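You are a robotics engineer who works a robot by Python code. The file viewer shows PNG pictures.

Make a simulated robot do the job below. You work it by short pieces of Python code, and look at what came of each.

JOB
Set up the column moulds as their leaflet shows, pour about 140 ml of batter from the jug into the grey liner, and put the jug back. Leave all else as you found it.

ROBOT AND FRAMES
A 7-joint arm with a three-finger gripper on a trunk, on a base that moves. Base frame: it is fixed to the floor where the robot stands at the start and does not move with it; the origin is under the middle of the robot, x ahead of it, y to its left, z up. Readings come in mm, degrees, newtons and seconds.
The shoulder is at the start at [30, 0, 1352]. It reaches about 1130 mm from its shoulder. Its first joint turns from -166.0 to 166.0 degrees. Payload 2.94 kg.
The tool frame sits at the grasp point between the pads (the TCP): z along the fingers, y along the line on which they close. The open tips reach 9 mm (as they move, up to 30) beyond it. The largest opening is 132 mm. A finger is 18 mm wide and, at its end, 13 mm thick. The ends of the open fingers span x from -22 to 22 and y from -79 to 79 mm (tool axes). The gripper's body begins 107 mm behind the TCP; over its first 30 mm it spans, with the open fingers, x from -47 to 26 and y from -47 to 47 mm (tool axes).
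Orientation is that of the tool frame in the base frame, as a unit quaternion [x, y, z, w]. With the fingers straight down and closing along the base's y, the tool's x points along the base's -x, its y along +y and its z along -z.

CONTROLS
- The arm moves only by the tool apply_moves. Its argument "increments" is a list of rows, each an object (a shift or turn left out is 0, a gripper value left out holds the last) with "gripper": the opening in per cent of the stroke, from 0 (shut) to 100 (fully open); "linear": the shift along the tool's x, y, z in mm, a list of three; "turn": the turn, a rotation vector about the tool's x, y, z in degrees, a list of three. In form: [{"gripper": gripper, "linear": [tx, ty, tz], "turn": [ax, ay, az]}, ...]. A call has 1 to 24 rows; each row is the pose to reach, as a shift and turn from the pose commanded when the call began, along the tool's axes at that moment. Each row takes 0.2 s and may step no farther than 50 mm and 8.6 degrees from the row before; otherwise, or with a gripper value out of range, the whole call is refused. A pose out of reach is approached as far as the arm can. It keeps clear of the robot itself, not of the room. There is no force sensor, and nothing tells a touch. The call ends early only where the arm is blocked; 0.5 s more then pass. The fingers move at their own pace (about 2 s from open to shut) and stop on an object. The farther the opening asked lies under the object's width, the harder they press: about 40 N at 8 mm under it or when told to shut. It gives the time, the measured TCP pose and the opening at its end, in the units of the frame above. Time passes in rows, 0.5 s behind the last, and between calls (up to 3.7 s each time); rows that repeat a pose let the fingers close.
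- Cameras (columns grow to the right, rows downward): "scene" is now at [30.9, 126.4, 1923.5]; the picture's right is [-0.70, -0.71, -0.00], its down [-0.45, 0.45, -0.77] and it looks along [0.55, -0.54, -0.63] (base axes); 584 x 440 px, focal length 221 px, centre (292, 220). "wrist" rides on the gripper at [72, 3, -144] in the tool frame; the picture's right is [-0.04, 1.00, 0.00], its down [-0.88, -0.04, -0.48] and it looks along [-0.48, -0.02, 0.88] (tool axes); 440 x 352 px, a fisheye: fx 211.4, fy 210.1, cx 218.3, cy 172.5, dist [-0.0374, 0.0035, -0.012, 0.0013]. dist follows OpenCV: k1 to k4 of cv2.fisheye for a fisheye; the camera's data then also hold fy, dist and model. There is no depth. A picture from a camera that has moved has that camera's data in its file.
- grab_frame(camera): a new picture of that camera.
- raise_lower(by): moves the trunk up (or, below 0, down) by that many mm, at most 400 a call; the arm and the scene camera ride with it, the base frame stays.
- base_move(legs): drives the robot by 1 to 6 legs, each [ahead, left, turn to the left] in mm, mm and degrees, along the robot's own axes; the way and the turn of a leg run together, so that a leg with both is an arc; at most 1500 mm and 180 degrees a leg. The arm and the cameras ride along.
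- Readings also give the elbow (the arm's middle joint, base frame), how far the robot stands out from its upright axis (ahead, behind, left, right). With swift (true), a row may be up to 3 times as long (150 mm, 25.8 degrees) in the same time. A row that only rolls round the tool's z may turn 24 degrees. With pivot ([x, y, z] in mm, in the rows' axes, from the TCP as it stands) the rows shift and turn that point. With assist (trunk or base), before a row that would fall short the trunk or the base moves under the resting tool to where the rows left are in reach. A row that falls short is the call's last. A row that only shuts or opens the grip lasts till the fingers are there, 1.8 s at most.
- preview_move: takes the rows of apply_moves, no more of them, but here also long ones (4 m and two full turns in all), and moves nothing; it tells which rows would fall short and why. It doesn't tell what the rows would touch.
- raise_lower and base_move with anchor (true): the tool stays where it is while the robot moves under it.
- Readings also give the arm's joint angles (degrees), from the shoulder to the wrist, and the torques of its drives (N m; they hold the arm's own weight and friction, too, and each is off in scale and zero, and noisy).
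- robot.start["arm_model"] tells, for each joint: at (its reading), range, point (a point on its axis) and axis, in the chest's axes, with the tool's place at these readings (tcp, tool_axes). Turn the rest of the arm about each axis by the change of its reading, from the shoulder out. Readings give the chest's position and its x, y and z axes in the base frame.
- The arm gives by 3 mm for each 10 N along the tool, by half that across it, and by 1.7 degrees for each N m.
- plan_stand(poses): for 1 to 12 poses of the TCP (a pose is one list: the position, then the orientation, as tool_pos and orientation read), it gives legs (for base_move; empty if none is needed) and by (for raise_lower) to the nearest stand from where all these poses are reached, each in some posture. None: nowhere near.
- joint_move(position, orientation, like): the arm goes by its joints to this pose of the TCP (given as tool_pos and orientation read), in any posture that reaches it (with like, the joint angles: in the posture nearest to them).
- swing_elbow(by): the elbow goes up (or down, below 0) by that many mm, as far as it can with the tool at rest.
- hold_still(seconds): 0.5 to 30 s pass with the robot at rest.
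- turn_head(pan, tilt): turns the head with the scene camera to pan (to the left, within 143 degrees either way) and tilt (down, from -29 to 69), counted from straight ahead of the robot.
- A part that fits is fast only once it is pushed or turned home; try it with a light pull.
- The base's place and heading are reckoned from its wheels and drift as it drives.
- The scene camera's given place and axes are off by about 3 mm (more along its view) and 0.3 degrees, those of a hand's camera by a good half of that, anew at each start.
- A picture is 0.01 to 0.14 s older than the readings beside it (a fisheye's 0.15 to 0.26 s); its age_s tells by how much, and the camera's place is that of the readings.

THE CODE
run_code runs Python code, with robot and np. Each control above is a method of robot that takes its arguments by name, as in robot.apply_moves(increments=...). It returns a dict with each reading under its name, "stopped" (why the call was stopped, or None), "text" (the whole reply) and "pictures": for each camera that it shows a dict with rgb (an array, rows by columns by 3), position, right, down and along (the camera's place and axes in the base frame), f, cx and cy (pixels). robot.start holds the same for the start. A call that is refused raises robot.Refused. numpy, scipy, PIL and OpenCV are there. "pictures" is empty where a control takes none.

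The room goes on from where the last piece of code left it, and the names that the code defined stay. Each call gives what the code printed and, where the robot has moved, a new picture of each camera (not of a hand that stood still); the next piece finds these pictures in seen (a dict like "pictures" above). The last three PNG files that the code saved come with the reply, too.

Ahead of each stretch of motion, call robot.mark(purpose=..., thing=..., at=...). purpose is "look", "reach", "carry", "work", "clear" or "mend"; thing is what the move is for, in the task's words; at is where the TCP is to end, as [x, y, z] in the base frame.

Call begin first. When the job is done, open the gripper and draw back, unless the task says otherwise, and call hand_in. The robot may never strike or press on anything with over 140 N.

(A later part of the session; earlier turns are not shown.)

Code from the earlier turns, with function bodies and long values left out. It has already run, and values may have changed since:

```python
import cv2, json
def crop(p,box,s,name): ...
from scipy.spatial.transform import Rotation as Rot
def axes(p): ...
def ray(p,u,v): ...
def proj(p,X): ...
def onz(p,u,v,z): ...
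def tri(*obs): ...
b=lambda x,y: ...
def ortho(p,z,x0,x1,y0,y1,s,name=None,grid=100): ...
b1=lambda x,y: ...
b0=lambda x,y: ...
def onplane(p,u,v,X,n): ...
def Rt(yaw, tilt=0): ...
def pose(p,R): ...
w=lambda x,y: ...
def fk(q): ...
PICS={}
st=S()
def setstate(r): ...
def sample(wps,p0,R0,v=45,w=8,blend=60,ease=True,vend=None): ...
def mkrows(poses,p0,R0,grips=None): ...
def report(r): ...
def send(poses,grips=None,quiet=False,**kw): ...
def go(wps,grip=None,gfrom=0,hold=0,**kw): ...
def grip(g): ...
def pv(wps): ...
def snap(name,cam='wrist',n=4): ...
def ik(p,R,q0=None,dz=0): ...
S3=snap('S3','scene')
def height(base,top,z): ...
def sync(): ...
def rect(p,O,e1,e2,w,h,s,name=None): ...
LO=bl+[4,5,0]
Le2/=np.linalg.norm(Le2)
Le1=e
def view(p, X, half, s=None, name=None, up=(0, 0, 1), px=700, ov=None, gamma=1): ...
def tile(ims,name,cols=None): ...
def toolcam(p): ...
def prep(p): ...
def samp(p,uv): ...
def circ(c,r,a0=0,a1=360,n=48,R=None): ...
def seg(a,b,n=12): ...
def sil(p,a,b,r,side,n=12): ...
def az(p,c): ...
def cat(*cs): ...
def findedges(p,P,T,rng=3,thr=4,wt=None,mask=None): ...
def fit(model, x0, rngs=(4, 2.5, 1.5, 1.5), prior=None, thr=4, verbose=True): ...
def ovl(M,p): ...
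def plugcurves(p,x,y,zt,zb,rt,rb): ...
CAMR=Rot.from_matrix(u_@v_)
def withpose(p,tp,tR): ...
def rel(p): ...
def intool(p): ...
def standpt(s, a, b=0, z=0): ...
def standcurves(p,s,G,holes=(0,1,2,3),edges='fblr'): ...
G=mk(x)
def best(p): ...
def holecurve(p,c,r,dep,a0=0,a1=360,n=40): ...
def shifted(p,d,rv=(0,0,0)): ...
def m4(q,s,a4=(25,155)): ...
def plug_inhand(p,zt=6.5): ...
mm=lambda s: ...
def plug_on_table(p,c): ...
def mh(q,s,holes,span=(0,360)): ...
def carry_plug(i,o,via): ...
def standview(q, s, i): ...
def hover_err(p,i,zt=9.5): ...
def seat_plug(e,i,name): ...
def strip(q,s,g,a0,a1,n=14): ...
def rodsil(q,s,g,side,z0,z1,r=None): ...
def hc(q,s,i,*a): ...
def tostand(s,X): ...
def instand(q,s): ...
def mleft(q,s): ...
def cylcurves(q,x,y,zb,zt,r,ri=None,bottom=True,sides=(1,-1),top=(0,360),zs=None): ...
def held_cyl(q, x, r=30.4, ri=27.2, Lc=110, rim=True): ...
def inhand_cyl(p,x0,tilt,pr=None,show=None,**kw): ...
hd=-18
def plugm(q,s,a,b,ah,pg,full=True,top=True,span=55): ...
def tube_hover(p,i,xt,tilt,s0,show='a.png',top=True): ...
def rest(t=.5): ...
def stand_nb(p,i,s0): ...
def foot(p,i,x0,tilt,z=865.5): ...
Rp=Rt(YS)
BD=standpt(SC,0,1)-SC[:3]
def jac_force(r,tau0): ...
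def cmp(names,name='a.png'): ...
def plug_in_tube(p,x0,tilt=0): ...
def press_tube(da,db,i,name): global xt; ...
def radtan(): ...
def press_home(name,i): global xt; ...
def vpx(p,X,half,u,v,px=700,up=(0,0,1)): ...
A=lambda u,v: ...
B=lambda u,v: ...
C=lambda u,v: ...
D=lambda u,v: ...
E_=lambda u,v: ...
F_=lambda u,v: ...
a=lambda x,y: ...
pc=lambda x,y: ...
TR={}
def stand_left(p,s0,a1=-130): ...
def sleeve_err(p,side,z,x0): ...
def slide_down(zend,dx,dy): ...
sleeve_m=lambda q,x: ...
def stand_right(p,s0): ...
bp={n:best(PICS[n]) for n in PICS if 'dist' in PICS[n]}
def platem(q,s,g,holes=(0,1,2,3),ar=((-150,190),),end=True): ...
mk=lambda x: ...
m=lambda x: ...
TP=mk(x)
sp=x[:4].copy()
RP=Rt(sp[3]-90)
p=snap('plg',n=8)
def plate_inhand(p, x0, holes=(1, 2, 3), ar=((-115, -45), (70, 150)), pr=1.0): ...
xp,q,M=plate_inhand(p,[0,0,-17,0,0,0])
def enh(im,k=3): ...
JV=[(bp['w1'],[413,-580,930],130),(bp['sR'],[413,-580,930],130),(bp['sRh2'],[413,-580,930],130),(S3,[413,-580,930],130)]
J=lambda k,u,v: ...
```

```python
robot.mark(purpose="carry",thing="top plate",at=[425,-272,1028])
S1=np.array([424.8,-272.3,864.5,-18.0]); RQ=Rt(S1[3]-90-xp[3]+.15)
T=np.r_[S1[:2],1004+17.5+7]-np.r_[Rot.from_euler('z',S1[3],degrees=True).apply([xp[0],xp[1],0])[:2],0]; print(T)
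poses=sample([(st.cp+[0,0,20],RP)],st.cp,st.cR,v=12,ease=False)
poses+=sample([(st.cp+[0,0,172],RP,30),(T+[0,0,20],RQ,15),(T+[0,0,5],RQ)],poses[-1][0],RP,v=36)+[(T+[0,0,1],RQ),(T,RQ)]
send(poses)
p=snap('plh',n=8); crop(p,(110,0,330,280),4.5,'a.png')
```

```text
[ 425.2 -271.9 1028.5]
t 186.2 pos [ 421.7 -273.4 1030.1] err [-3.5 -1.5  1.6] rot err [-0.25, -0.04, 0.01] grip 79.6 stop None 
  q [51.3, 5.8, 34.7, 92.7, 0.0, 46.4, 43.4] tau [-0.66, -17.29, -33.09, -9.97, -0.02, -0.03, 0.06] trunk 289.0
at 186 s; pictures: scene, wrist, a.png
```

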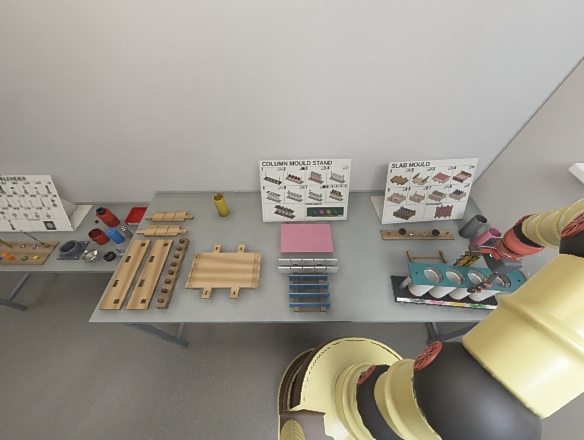

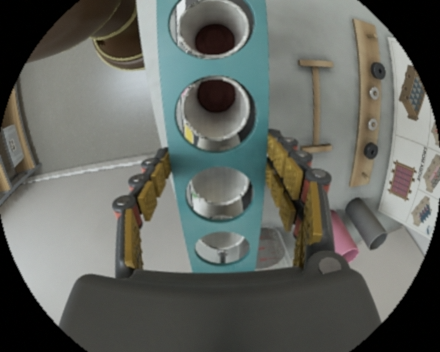

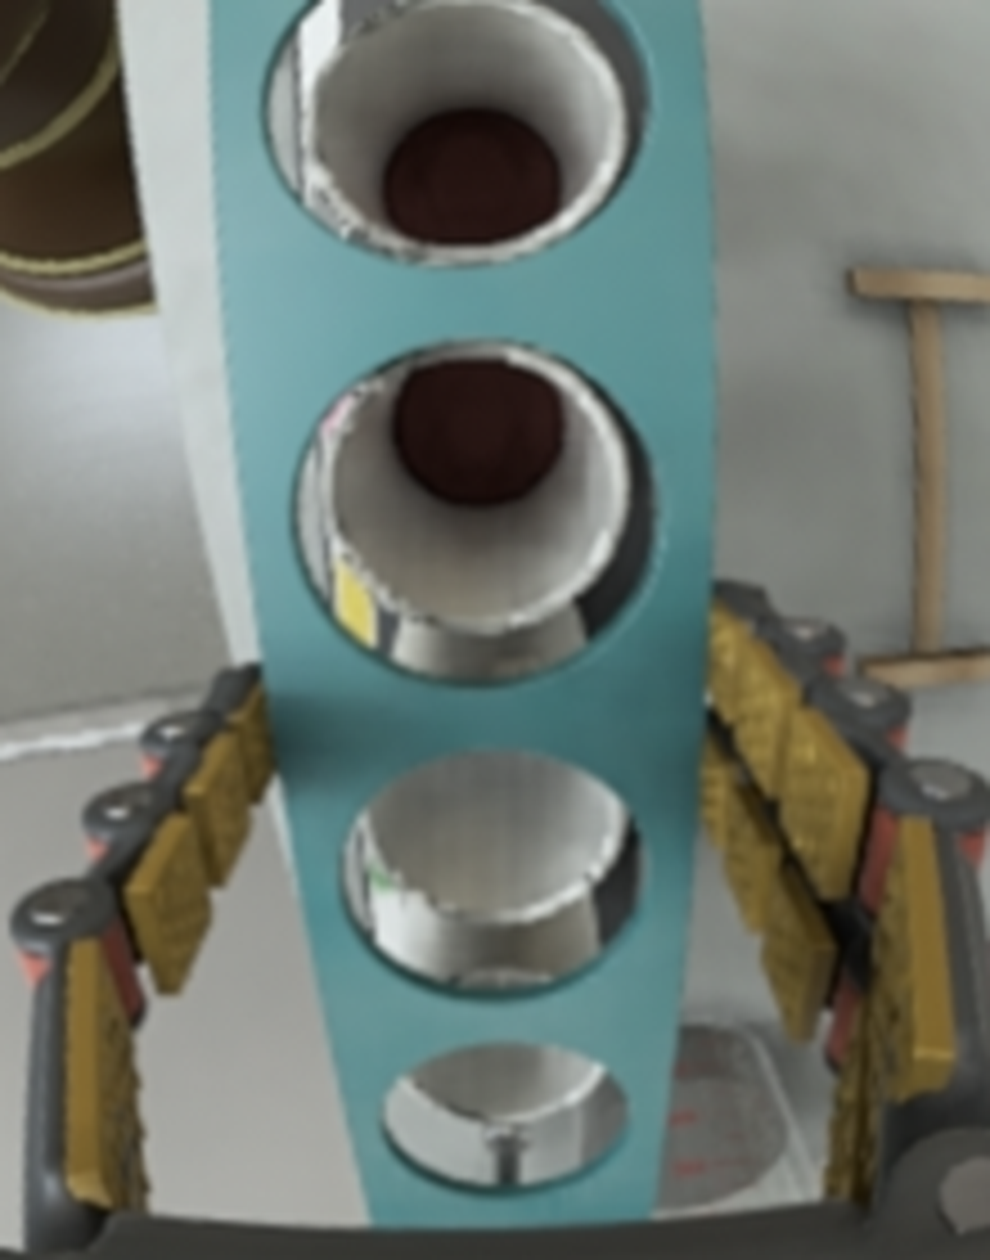

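```python
names=['sLh','sLh2','sLrel','sRh','sRh2','sRrel','plh']; QQ=[rel(PICS[n]) for n in names]
WI=dict(wt=(-1/3,-1/3,-1/3)); WO=dict(wt=(1/3,1/3,1/3))
def rim(q,s,x,i,a0,a1,n=16,inner=True,outer=True):
    c=standpt(s,(i-1.5)*75+x[2*i],x[2*i+1],x[8]); M=[]
    if outer: M+=[(q,circ(c,x[9],hd+a0,hd+a1,n),WI)]
    if inner: M+=[(q,circ(c,x[10],hd+a0,hd+a1,n),WO)]
    return M
def leftm(q,s,a1=-130): return strip(q,s,G,-190,a1)+[(q,seg(standpt(s,-G['SL'],-42),standpt(s,-G['SL'],-49),10)),(q,seg(standpt(s,-188,G['so']),standpt(s,-150,G['so']),8))]
def rightm(q,s,a0=152): return strip(q,s,G,a0,190,10)+[(q,seg(standpt(s,G['SL'],-42),standpt(s,G['SL'],-49),8)),(q,seg(standpt(s,188,G['so']),standpt(s,a0,G['so']),8)),(q,seg(standpt(s,G['L'],-35),standpt(s,G['L'],-12),8)),(q,seg(standpt(s,G['L'],12),standpt(s,G['L'],50),10))]
def m(x):
    S=x[11:].reshape(-1,4); M=[]
    for k in (0,1):
        q,s=QQ[k],S[k]; M+=leftm(q,s)+rim(q,s,x,1,-135,-45,10)+rim(q,s,x,2,-170,-10)+rim(q,s,x,3,-180,0)
    q,s=QQ[2],S[2]; M+=leftm(q,s,-168)+rim(q,s,x,0,-170,-10)+[(q,circ(standpt(s,-G['rod'],0,139),3.6,hd-170,hd-10,10))]
    for k in (3,4):
        q,s=QQ[k],S[k]; M+=rightm(q,s)+rim(q,s,x,3,-200,100,30)+rim(q,s,x,2,-200,100,30)+[(q,seg(standpt(s,0,G['bb']),standpt(s,150,G['bb']),10))]
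    q,s=QQ[5],S[5]; M+=rightm(q,s,170)+rim(q,s,x,3,-180,170,36)+[(q,circ(standpt(s,G['rod'],0,139),3.6,hd-170,hd-10,10))]
    q,s=QQ[6],S[6]; M+=rim(q,s,x,0,-40,80,16)+rim(q,s,x,1,-110,50,20)+rim(q,s,x,1,-170,-110,8,outer=False)+rim(q,s,x,2,-110,-20,12)+rim(q,s,x,3,-130,-50,10,outer=False)+rodsil(q,s,G,1,112,130)
    return M
S0=[[422,-276,864.3,-18],[422.2,-275.9,863,-18],[423,-274,866,-18],[427.5,-270,863,-18],[425.9,-270.3,862,-18],[425,-271,865,-18],[425.5,-272,863.5,-18]]
x=fit(m,np.r_[np.zeros(8),124,30.5,27.2,np.ravel(S0)],rngs=(3,2,1.5,1.2),prior=lambda x:np.r_[x[:8]/1.2,(x[11:].reshape(-1,4)[:,3]+18)/.25,(x[11:].reshape(-1,4)[:,2]-864)/2])
XR=x.copy(); S=x[11:].reshape(-1,4); print(np.round(S,2).tolist())
tile([view(QQ[6],standpt(S[6],-75,0,124),75,ov=ovl(m(x),QQ[6]),up=(1,0,0)),view(QQ[6],standpt(S[6],110,0,124),60,ov=ovl(m(x),QQ[6]),up=(1,0,0)),view(QQ[5],standpt(S[5],150,0,124),70,ov=ovl(m(x),QQ[5]),up=(1,0,0)),view(QQ[2],standpt(S[2],-150,0,110),70,ov=ovl(m(x),QQ[2]),up=(1,0,0))],'a.png',2)
```

```text
fit [-0.18, 0.6, 0.01, -0.7, -0.45, 0.32, -0.13, -0.18, 125.67, 30.61, 26.78, 421.41, -276.34, 861.26, -18.06, 421.79, -276.24, 861.6, -18.05, 423.34, -276.55, 865.44, -17.84, 427.29, -270.08, 862.58, -17.9, 425.9, -270.55, 861.16, -17.93, 425.02, -270.88, 864.65, -18.01, 424.24, -271.78, 862.71, -17.87] sd [0.43, 0.25, 0.29, 0.21, 0.24, 0.16, 0.17, 0.12, 0.36, 0.08, 0.07, 0.23, 0.27, 0.48, 0.08, 0.23, 0.26, 0.48, 0.08, 0.63, 0.19, 0.37, 0.2, 0.22, 0.19, 0.62, 0.1, 0.21, 0.19, 0.57, 0.09, 0.33, 0.22, 0.34, 0.13, 0.19, 0.35, 0.61, 0.07] n 906 / 982 med 0.17
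[[421.41, -276.34, 861.26, -18.06], [421.79, -276.24, 861.6, -18.05], [423.34, -276.55, 865.44, -17.84], [427.29, -270.08, 862.58, -17.9], [425.9, -270.55, 861.16, -17.93], [425.02, -270.88, 864.65, -18.01], [424.24, -271.78, 862.71, -17.87]]
at 186 s; pictures: a.png
```

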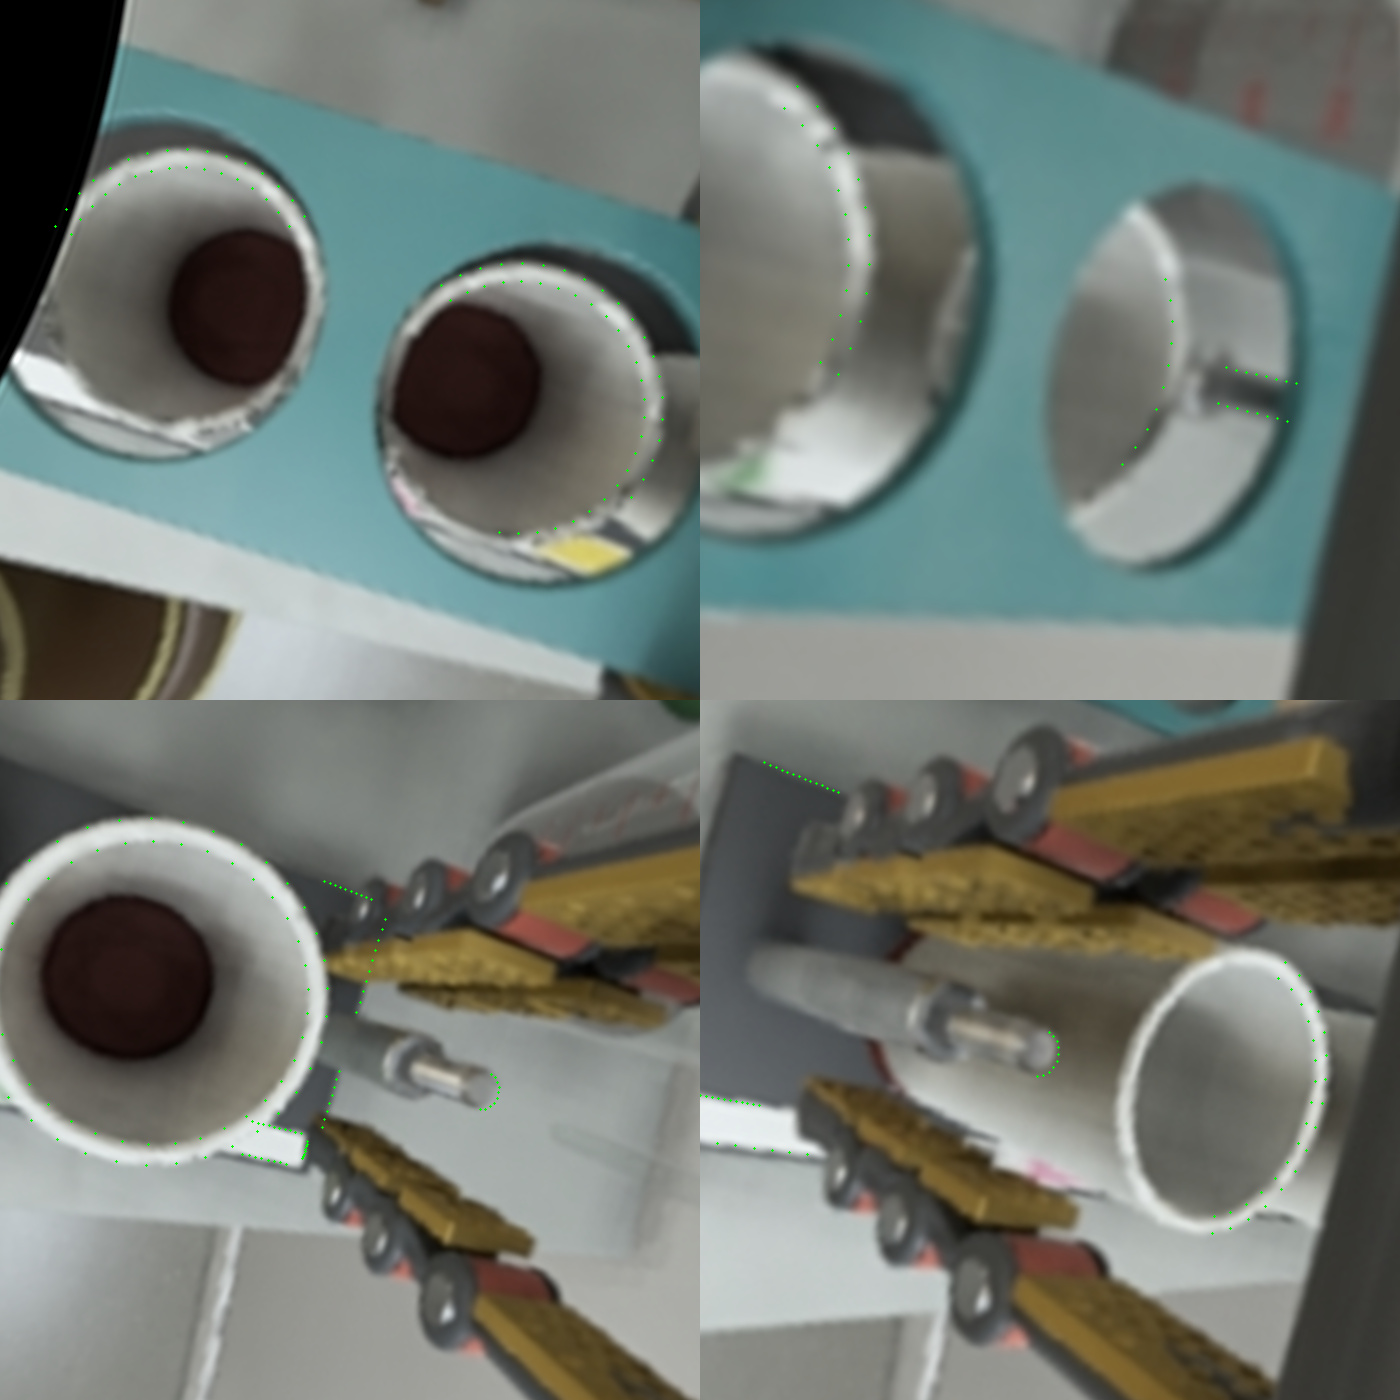

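```python
def plate_err(p,s,xp):
    xp,q,M=plate_inhand(p,xp)
    Rm=Rot.from_matrix(axes(rel(p)))*CAMR.inv(); W=Rm*Rt(-90).inv(); Rl=Rot.from_euler('xy',xp[4:6],degrees=True); out=[]
    for a_ in (-172.7,0,172.7):
        X=p['cp']+W.apply(xp[:3]+Rl.apply(standpt(xp,a_)-xp[:3])); out.append(tostand(s,X)-[a_,0,0])
    out=np.array(out); print('plate top rel stand (left, mid, right)',np.round(out,2).tolist()); return xp,out
xp,out=plate_err(PICS['plh'],S[6],xp)
```

```text
fit [-0.28, -0.05, -12.59, -0.13, 0.06, 0.43] sd [0.07, 0.1, 0.15, 0.03, 0.07, 0.34] n 187 / 220 med 0.17
plate top rel stand (left, mid, right) [[-0.07, 0.3, 152.61], [-0.07, 0.67, 153.21], [-0.07, 1.04, 153.8]]
at 186 s; pictures: none, as the robot has not moved
```

```python
tau0=np.array(st.r['joint torques']); c0=st.cp-.4*BD
robot.mark(purpose="work",thing="top plate",at=[425,-272,992])
r=send([(c0+[0,0,-z],RQ) for z in (5,10,14.5,15)]); print('F',jac_force(r,tau0))
def rims_fit(p,s0,rod=(112,125)):
    q=rel(p); x=XR
    def m(s):
        M=rim(q,s,x,0,-60,60,16)+rim(q,s,x,1,-110,50,20)+rim(q,s,x,1,-170,-110,8,outer=False)+rim(q,s,x,2,-110,-20,12)+rim(q,s,x,3,-130,-50,10,outer=False)
        return M
    s=fit(m,s0,rngs=(3,2,1.5,1.2),prior=lambda s:[(s[3]+17.9)/.2]); return s,q,m(s)
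p=snap('plh2',n=8); s,q,M=rims_fit(p,S[6]); xp,out=plate_err(p,s,xp); crop(p,(110,0,330,280),4,'a.png')
```

```text
t 187.1 pos [ 421.7 -274.1 1014. ] err [-3.1 -2.3  0.5] rot err [-0.32, 0.05, -0.05] grip 79.6 stop None 
  q [51.1, 6.7, 35.6, 92.8, -0.1, 44.5, 43.7] tau [-0.94, -18.13, -32.72, -8.77, 0.27, 0.28, -0.17] trunk 289.0
F 0.19933133347167575
fit [424.01, -271.96, 862.7, -17.79] sd [0.11, 0.12, 0.22, 0.08] n 104 / 114 med 0.25
fit [-0.34, -0.32, -13.02, -0.07, 0.07, 0.6] sd [0.07, 0.09, 0.15, 0.03, 0.08, 0.34] n 192 / 220 med 0.18
plate top rel stand (left, mid, right) [[-0.02, 0.37, 137.06], [-0.02, 0.36, 137.78], [-0.03, 0.36, 138.5]]
at 187 s; pictures: scene, wrist, a.png
```

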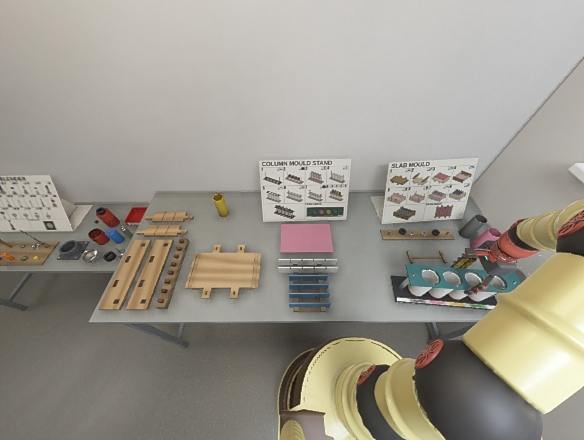

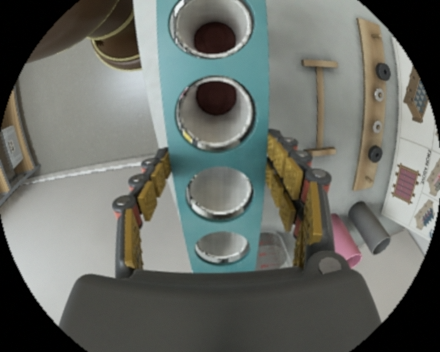

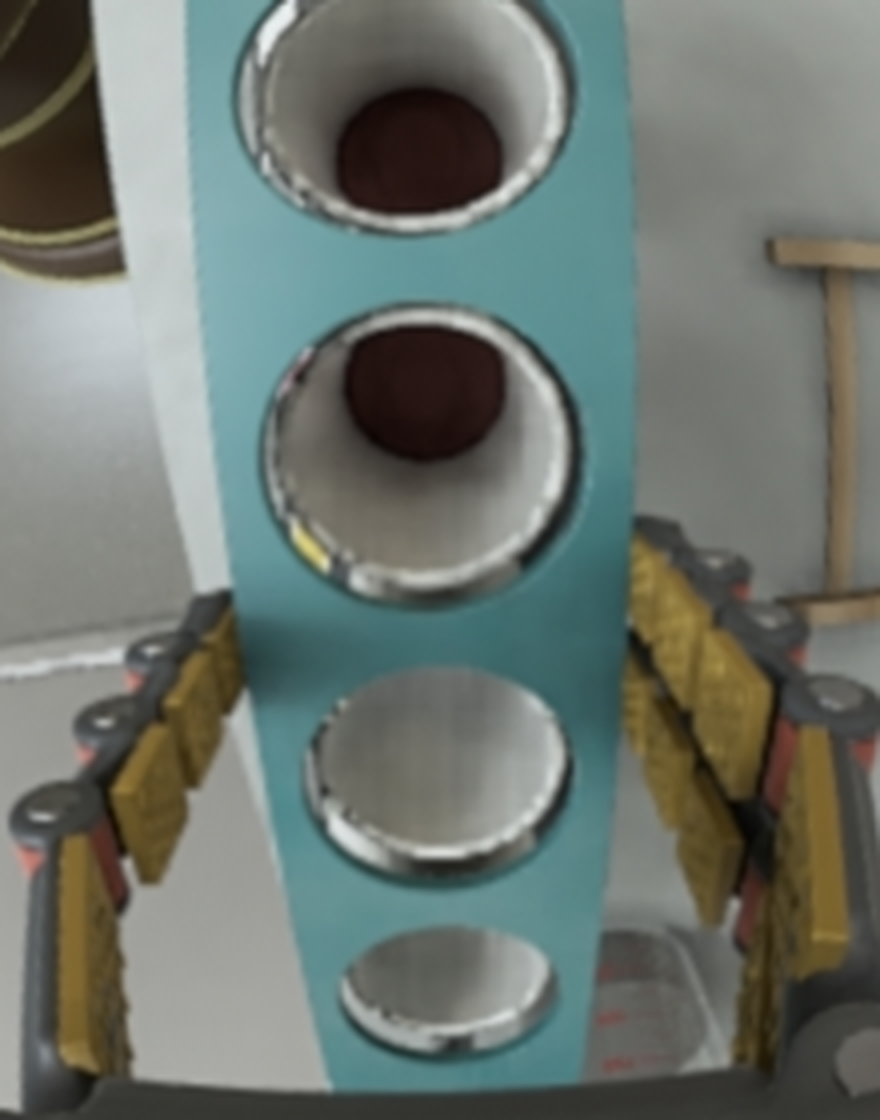

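```python
c0=st.cp.copy()
r=send([(c0+[0,0,-z],RQ) for z in (5,9,13.5)]); F=jac_force(r,tau0); print('F',F)
if F<3:
    r=send([(c0+[0,0,-z],RQ) for z in (19,23,25,25)]); print('F',jac_force(r,tau0))
p=snap('plh3',n=8); s,q,M=rims_fit(p,s); xp,out=plate_err(p,s,xp); crop(p,(110,0,330,280),4,'a.png')
```

```text
t 188.0 pos [ 422.5 -273.8 1000. ] err [-2.3 -2.   0. ] rot err [-0.25, -0.04, -0.15] grip 79.6 stop None 
  q [51.3, 7.4, 36.2, 92.8, 0.1, 43.1, 43.5] tau [-0.37, -17.9, -31.38, -8.28, 0.07, 0.42, -0.02] trunk 289.0
F 1.690306653811359
t 188.9 pos [ 421.9 -273.6  991.6] err [-2.9 -1.8  3.1] rot err [-0.19, -0.14, -0.15] grip 79.6 stop None 
  q [51.3, 8.1, 36.7, 92.6, 0.2, 42.3, 43.4] tau [-0.64, -16.47, -26.99, -6.45, -0.27, 0.0, 0.05] trunk 289.0
F 7.305514037705524
fit [424.15, -272.07, 860.68, -18.02] sd [0.09, 0.1, 0.18, 0.07] n 104 / 114 med 0.18
fit [-0.23, 0.03, -12.28, -0.11, 0.26, 0.01] sd [0.07, 0.1, 0.16, 0.03, 0.1, 0.36] n 162 / 220 med 0.18
plate top rel stand (left, mid, right) [[-0.47, 0.13, 115.85], [-0.47, 0.32, 115.54], [-0.47, 0.51, 115.23]]
at 189 s; pictures: scene, wrist, a.png
```

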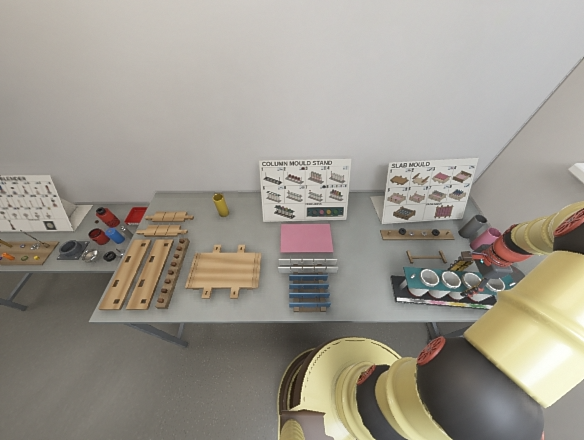

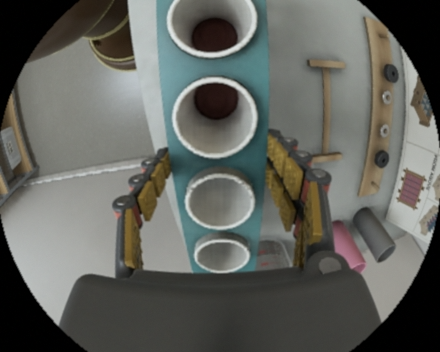

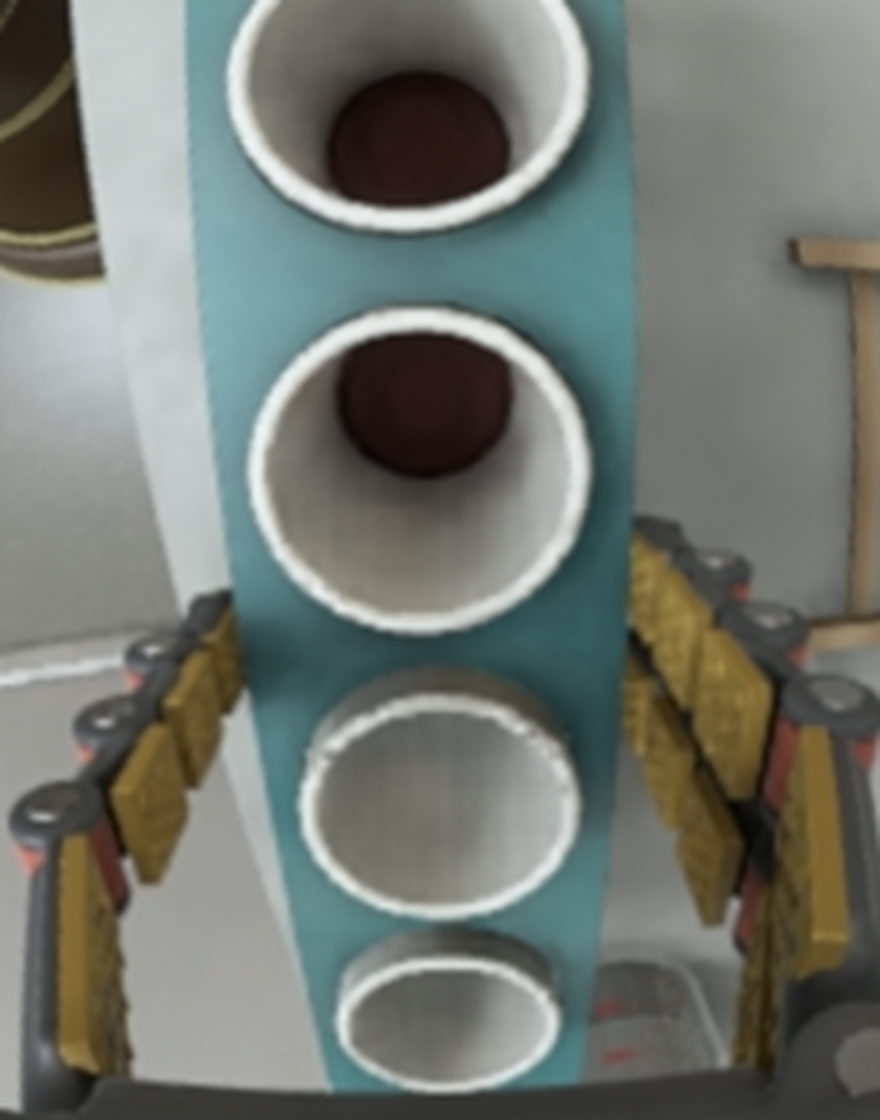

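```python
robot.mark(purpose="clear",thing="top plate",at=[425,-272,1050])
grip(76); snap('plrel',n=8)
bp={n:best(PICS[n]) for n in PICS if 'dist' in PICS[n]}
tile([view(bp[n],TR[k]-[0,0,5],24,px=350,gamma=.7) for k in ('kL','wL','wR','kR') for n in ('plg','sLg' if k in('kL','wL','wR') else 'sRg','h1' if k!='kR' else 'h4c','plrel')],'a.png',4)
```

```text
t 189.9 pos [ 422.1 -273.   989.7] err [-2.7 -1.2  1.2] rot err [-0.16, 0.02, -0.15] grip 99.8 stop None 
  q [51.2, 8.2, 36.8, 92.7, 0.1, 42.0, 43.5] tau [0.11, -17.81, -31.8, -8.95, -0.05, -0.18, -0.1] trunk 289.0
at 190 s; pictures: scene, wrist, a.png
```

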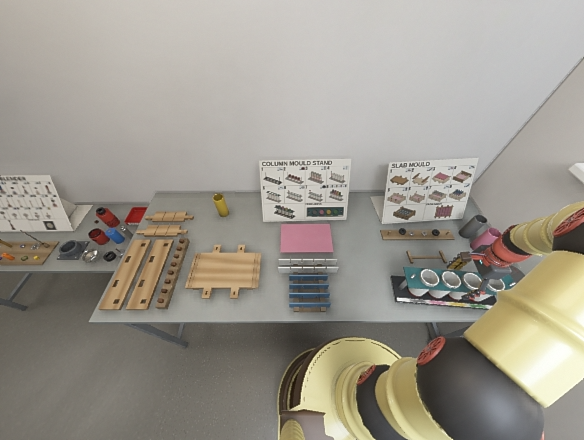

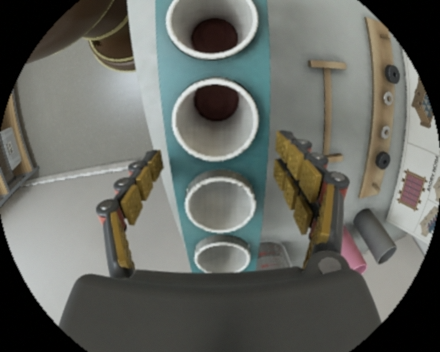

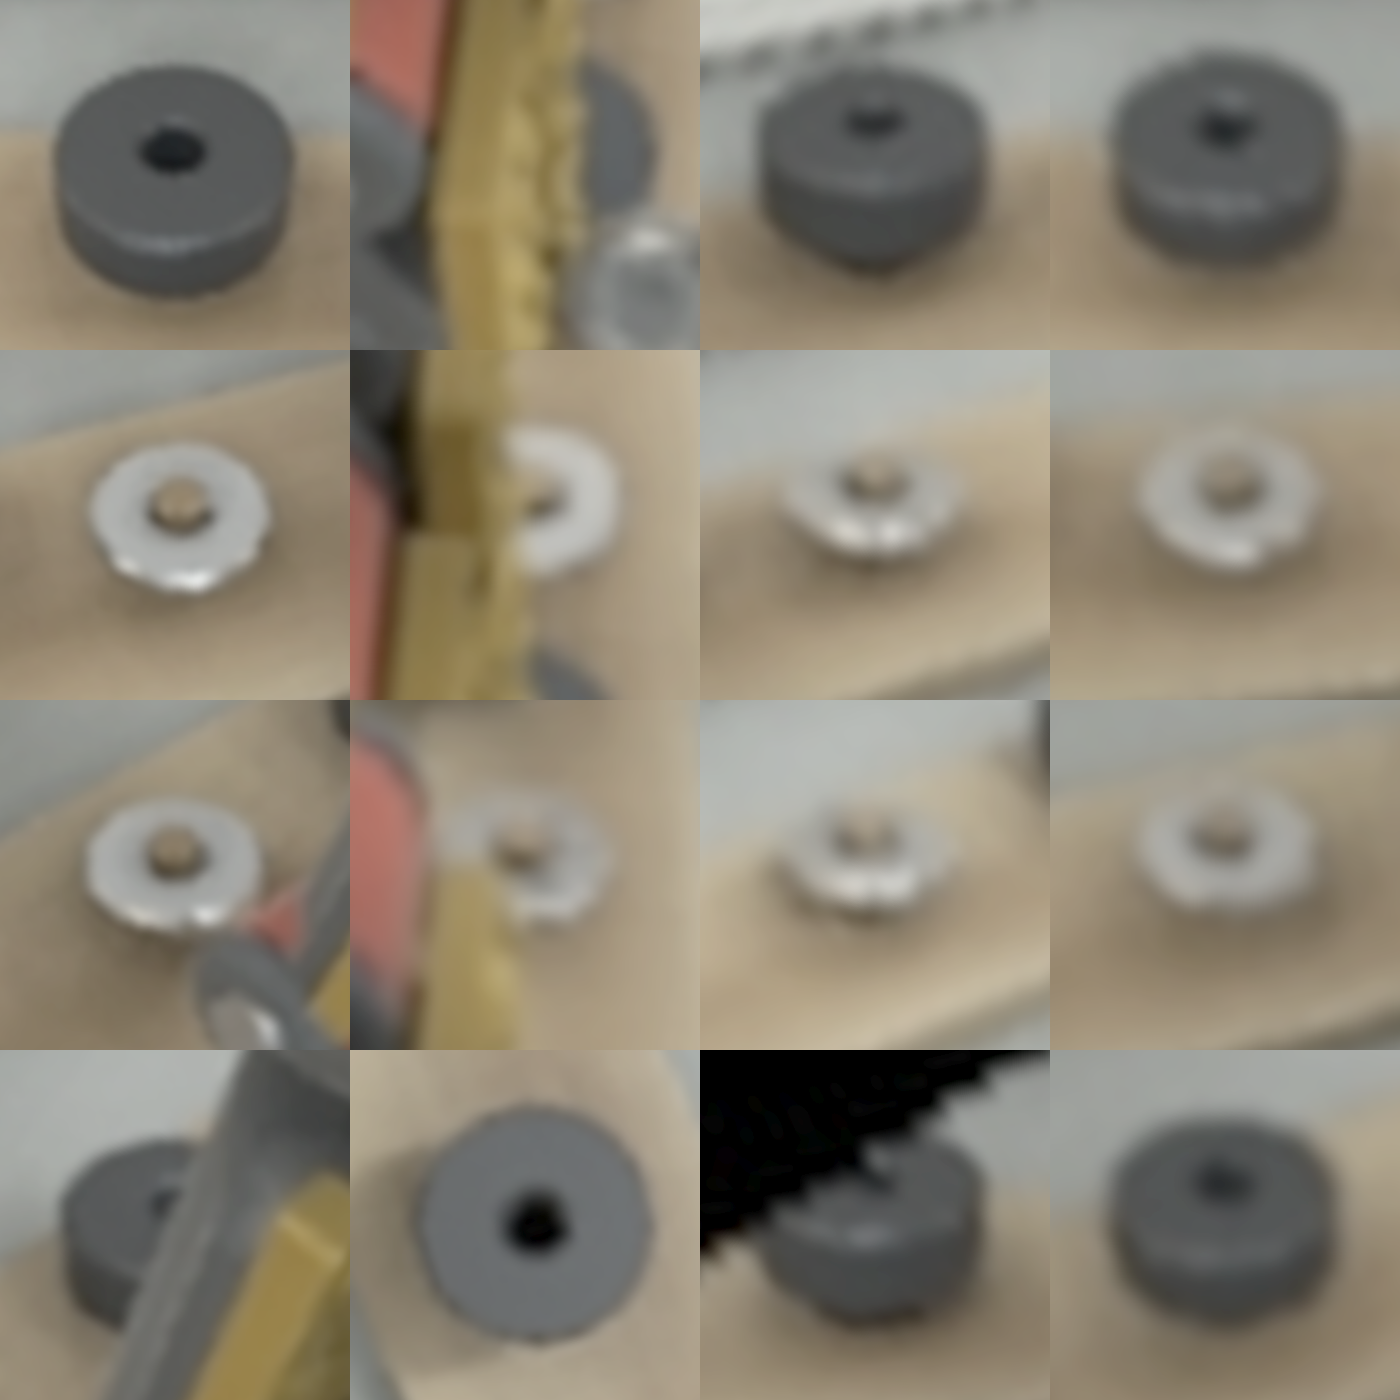

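```python
use=dict(wL=['plg','pl','sL','plrel','sR','h1','t4rel'],wR=['plg','sL','sR','sRg','plrel','h1','h2d'],kL=['plg','pl','sL','plrel','h1','t4rel'],kR=['sR','sRg','sL','plrel','h2d','t1rel'])
vs=sorted(set(sum(use.values(),[]))); keys=list(use)
def m(x):
    cams={n:shifted(bp[n],x[14+3*k:17+3*k]) for k,n in enumerate(vs)}; M=[]
    for j,k in enumerate(keys):
        for n in use[k]:
            c=x[3*j:3*j+3]; q=cams[n]; a=az(q,c)
            M.append((q,circ(c,x[12] if k[0]=='w' else x[13],a+75,a+285,18)))
    return M
x0=np.r_[TR['wL'],TR['wR'],TR['kL'],TR['kR'],12,16,np.zeros(3*len(vs))]; x0[2]=x0[5]=866; x0[8]=x0[11]=875
x=fit(m,x0,rngs=(2.5,1.5,1.2),thr=3,prior=lambda x:np.r_[x[14:]/1.2,(x[2]-x[5])/.3,(x[8]-x[11])/.3],verbose=False); print(np.round(x[:14],2).tolist()); print(x[14:].reshape(-1,3))
PT={k:x[3*j:3*j+3].copy() for j,k in enumerate(keys)}; RW,RK=x[12:14]
qt=intool(PICS['sLg']); print(onplane(qt,207.5-.5,145.3-.5,np.array([9.,0,0]),np.array([1.,0,0])),onplane(qt,227-.5,129.7-.5,np.array([22.,0,0]),np.array([1.,0,0])))
_=rect(PICS['l1'],LO,Le1,Le2,(205,325),(85,185),9,'a.png')
```

```text
[705.48, -305.98, 868.14, 692.13, -364.78, 868.08, 722.43, -264.64, 876.72, 681.31, -415.83, 876.78, 11.55, 16.09]
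[[-0.1 -0.6 -0.2]
 [-0.6 -0.7  0.3]
 [ 0.4 -1.   1.5]
 [ 0.1  0.3  1.2]
 [-0.5  0.8 -0.8]
 [ 0.2  0.2 -0.4]
 [-0.3  0.4  0.1]
 [ 0.7  0.  -1.3]
 [-0.3  0.2 -0.5]
 [ 0.3  0.3 -0. ]]
[ 9.  -9.1 24. ] [22.   7.9 24.8]
at 190 s; pictures: a.png
```

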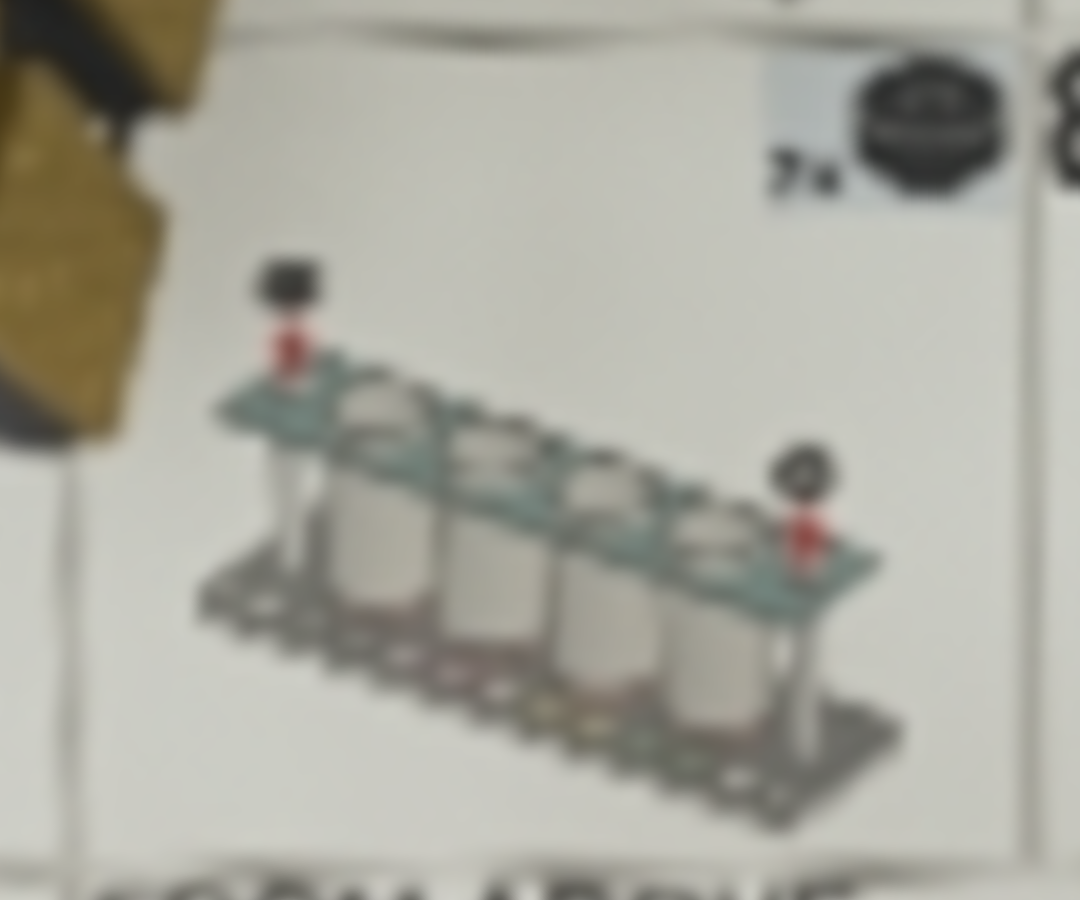

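```python
robot.mark(purpose="reach",thing="washer",at=[707,-304,888])
c=PT['wL'][:2]+[2.4,2.6]
go([(st.cp+[0,0,65],RQ,20),([c[0]-20,c[1],1040],Rp,70),([c[0],c[1],960],Rp,20),([c[0],c[1],918],Rp)],grip=30,gfrom=3,v=45,hold=1)
p=snap('wL',n=8); q=rel(p)
m=lambda x:[(q,circ([x[0],x[1],868.5],x[2],n=28))]
x=fit(m,[c[0],c[1],11.7],rngs=(4,2.5,1.5,1.2))
tile([view(q,[x[0],x[1],868],45,ov=ovl(m(x),q),up=(1,0,0))],'a.png')
```

```text
t 192.7 pos [ 707.8 -306.2  919.3] err [-0.1 -2.8  1.3] rot err [-0.07, 0.09, 0.2] grip 39.8 stop None 
  q [31.8, 40.7, 26.0, 60.3, 0.0, 52.8, 63.1] tau [-0.26, -26.4, -36.49, -10.2, -0.06, -0.15, -0.04] trunk 289.0
fit [705.95, -302.49, 11.95] sd [0.14, 0.18, 0.11] n 26 / 28 med 0.15
at 193 s; pictures: scene, wrist, a.png
```

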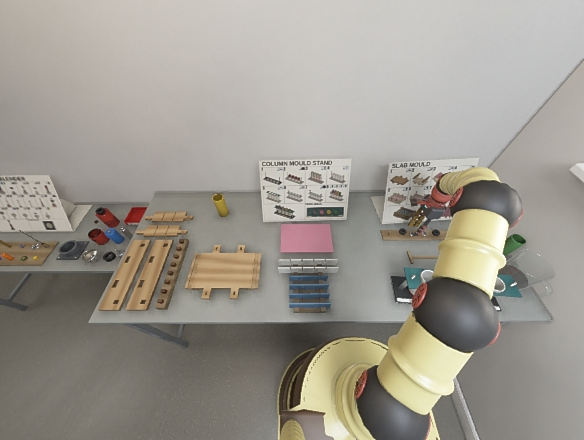

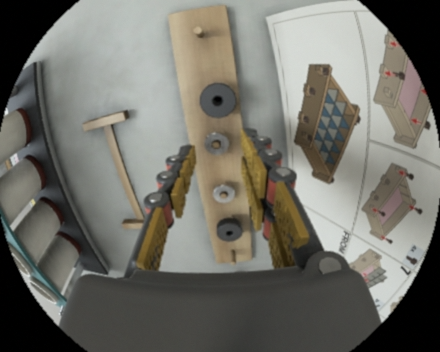

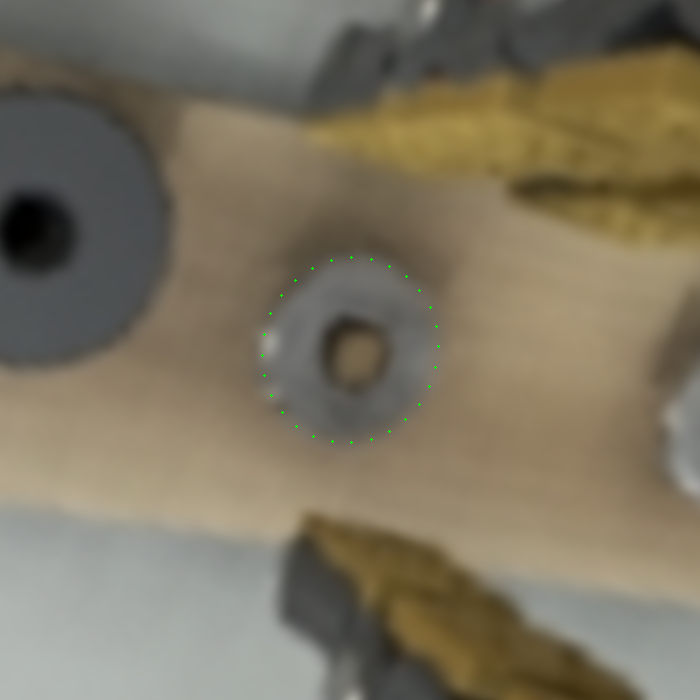

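```python
c=np.array([705.9,-302.9])
send([([c[0],c[1],z],Rp) for z in (908,895,888.5,887.5)]) if False else None
send([(np.array([c[0],c[1],z]),Rp) for z in (908,895,888.5,887.5)]); grip(10)
p=snap('wLg',n=8); qt=intool(p)
m=lambda x:[(qt,circ([x[0],x[1],x[2]],11.95,n=28))]
xw=fit(m,[0,0,20],rngs=(3,2,1.5,1.2),prior=lambda x:[(x[2]-20)/1])
view(qt,[0,0,20],35,ov=ovl(m(xw),qt),up=(0,0,-1),name='a.png',gamma=.8);
```

```text
t 193.7 pos [ 704.4 -305.   888.1] err [-1.5 -2.1  0.6] rot err [-0.09, -0.07, 0.2] grip 39.8 stop None 
  q [32.0, 42.4, 27.1, 60.1, 0.1, 50.2, 62.8] tau [-1.51, -25.73, -35.68, -9.54, -0.01, -0.04, 0.13] trunk 289.0
t 195.1 pos [ 705.9 -305.2  887. ] err [ 0.  -2.3 -0.5] rot err [0.07, -0.09, 0.04] grip 22.6 stop None 
  q [32.0, 42.3, 27.1, 60.2, 0.2, 49.9, 62.8] tau [0.79, -26.34, -33.2, -7.76, -0.33, 0.52, 0.06] trunk 289.0
fit [0.04, 0.54, 19.85] sd [0.49, 0.2, 0.91] n 17 / 28 med 0.3
at 195 s; pictures: scene, wrist, a.png
```

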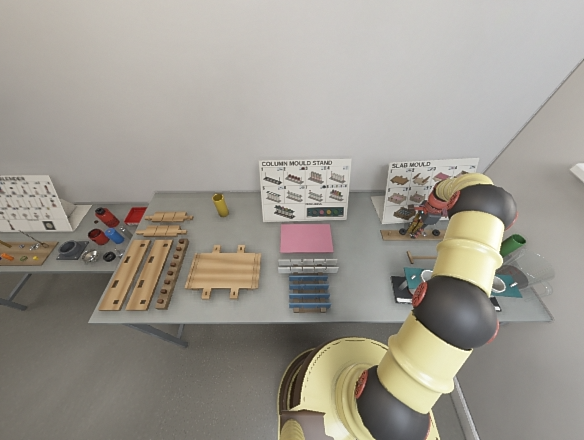

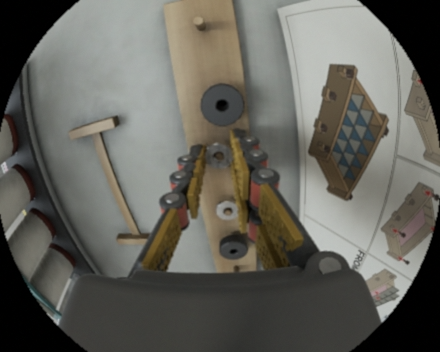

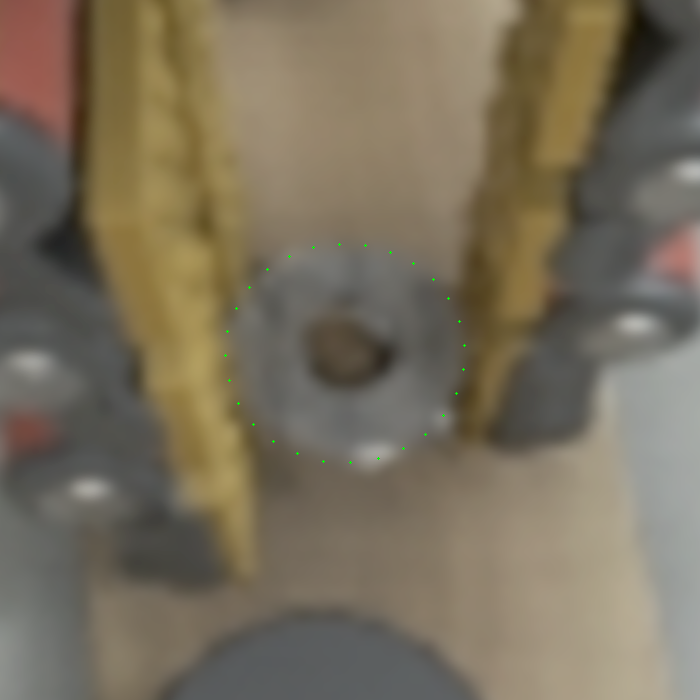

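```python
robot.mark(purpose="carry",thing="washer",at=[476.5,-111,1036])
T=np.array([476.4,-111.2,1006+22+8.])
poses=sample([(st.cp+[0,0,14],Rp)],st.cp,st.cR,v=8,ease=False)
poses+=sample([(st.cp+[-10,10,150],Rp,60),(T+[50,-30,22],Rp,30),(T+[0,0,6],Rp)],poses[-1][0],Rp,v=44)+[(T+[0,0,1.5],Rp),(T,Rp)]
send(poses)
p=snap('wLh',n=8); crop(p,(140,70,300,250),6,'a.png')
```

```text
t 198.5 pos [ 474.2 -113.1 1035.5] err [-2.2 -1.9 -0.5] rot err [-0.07, 0.09, 0.04] grip 22.6 stop None 
  q [35.4, -7.7, 37.3, 107.9, 0.1, 42.3, 59.4] tau [0.15, -12.77, -28.47, -8.64, -0.08, -0.1, 0.02] trunk 289.0
at 199 s; pictures: scene, wrist, a.png
```

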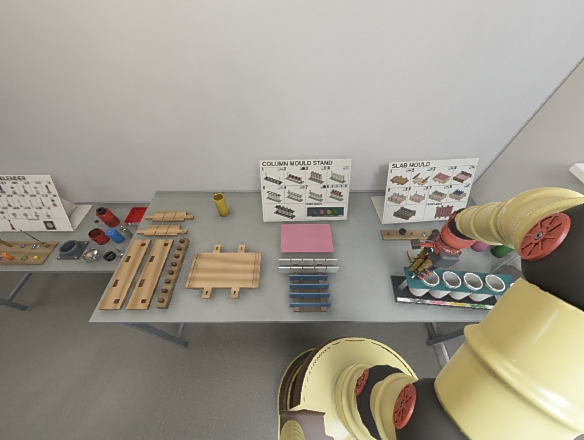

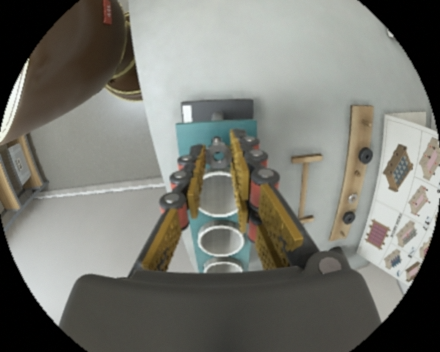

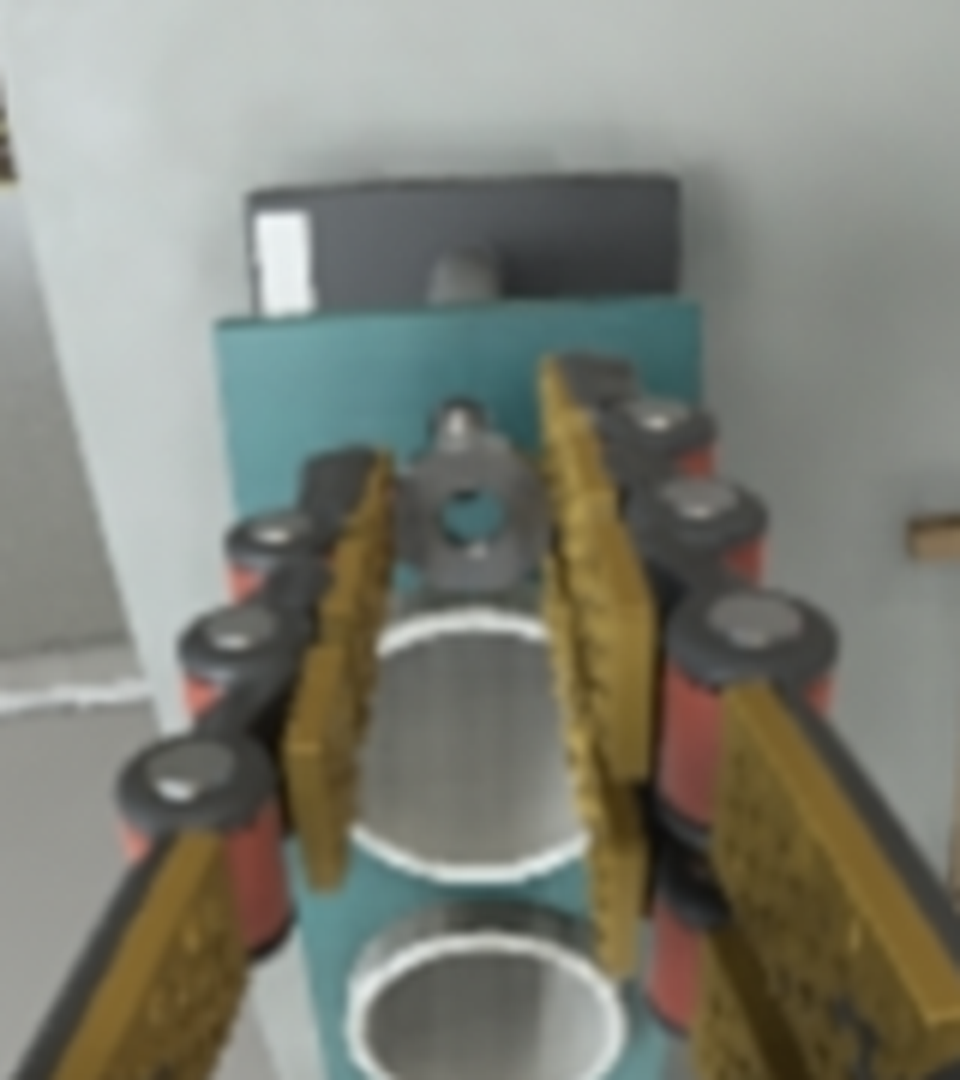

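```python
K=74/75; TM=dict(rod=170.3,tip=23.2,rim=10,ro=30.2,ri=26.45,w=39.8,L=195,hole=4.6)
RO=XR[:8].reshape(4,2)*.7
def trim(q,s,i,a0,a1,n=12,inner=True,outer=True):
    c=standpt(s,(i-1.5)*74+RO[i,0],RO[i,1],TM['rim']); M=[]
    if outer: M+=[(q,circ(c,TM['ro'],hd+a0,hd+a1,n),WI)]
    if inner: M+=[(q,circ(c,TM['ri'],hd+a0,hd+a1,n),WO)]
    return M
def topleft(q,s,rodvis=True):
    M=[(q,seg(standpt(s,-192,sg*TM['w']),standpt(s,-192+(35 if sg<0 else 14),sg*TM['w']),8)) for sg in (-1,1)]
    M+=[(q,seg(standpt(s,-TM['L'],-36,-2),standpt(s,-TM['L'],36,-2),6))]
    M+=trim(q,s,0,-120,-60,10)+trim(q,s,1,-180,0,20)+[(q,seg(standpt(s,-70,sg*TM['w']),standpt(s,30,sg*TM['w']),10)) for sg in (-1,1)]
    if rodvis: M+=trim(q,s,0,72,108,8,outer=False)+[(q,circ(standpt(s,-TM['rod']),TM['hole'],hd+10,hd+170,12),dict(wt=(0,.5,.5)))]
    return M
def washer_inhand(p,x0):
    qt=intool(p); m=lambda x:[(qt,circ(x[:3],11.95,130,230,10)),(qt,circ(x[:3],11.95,-50,50,10)),(qt,circ(x[:3],x[3],60,300,14))]
    x=fit(m,np.r_[x0[:3],4.5],rngs=(2,1.5,1.2),prior=lambda x:[(x[2]-x0[2])/.5]); return x,qt,m(x)
q=rel(p); st0=np.array([423.9,-273.2,982.5,-17.95])
s=fit(lambda s:topleft(q,s),st0,rngs=(3,2,1.5,1.2)); xw,qt,Mw=washer_inhand(p,[0,.3,20])
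Rm=Rot.from_matrix(axes(q))*CAMR.inv(); d=tostand(s,p['cp']+Rm.apply(xw[:3]))-[-TM['rod'],0,TM['tip']]; print('washer top rel tip',d)
tile([view(q,standpt(s,-140),70,ov=ovl(topleft(q,s),q)+[circ(standpt(s,-TM['rod'],0,TM['tip']),2.9,n=12)[0]],up=(1,0,0)),view(qt,[0,0,20],25,ov=ovl(Mw,qt),up=(0,0,-1),gamma=.8)],'a.png')
```

```text
fit [422.17, -270.73, 982.62, -18.17] sd [0.18, 0.25, 0.31, 0.07] n 110 / 122 med 0.21
fit [0.03, 0.52, 20.0, 3.73] sd [0.27, 0.17, 0.49, 0.16] n 27 / 34 med 0.4
washer top rel tip [ 1.8  2.3 10.2]
at 199 s; pictures: a.png
```

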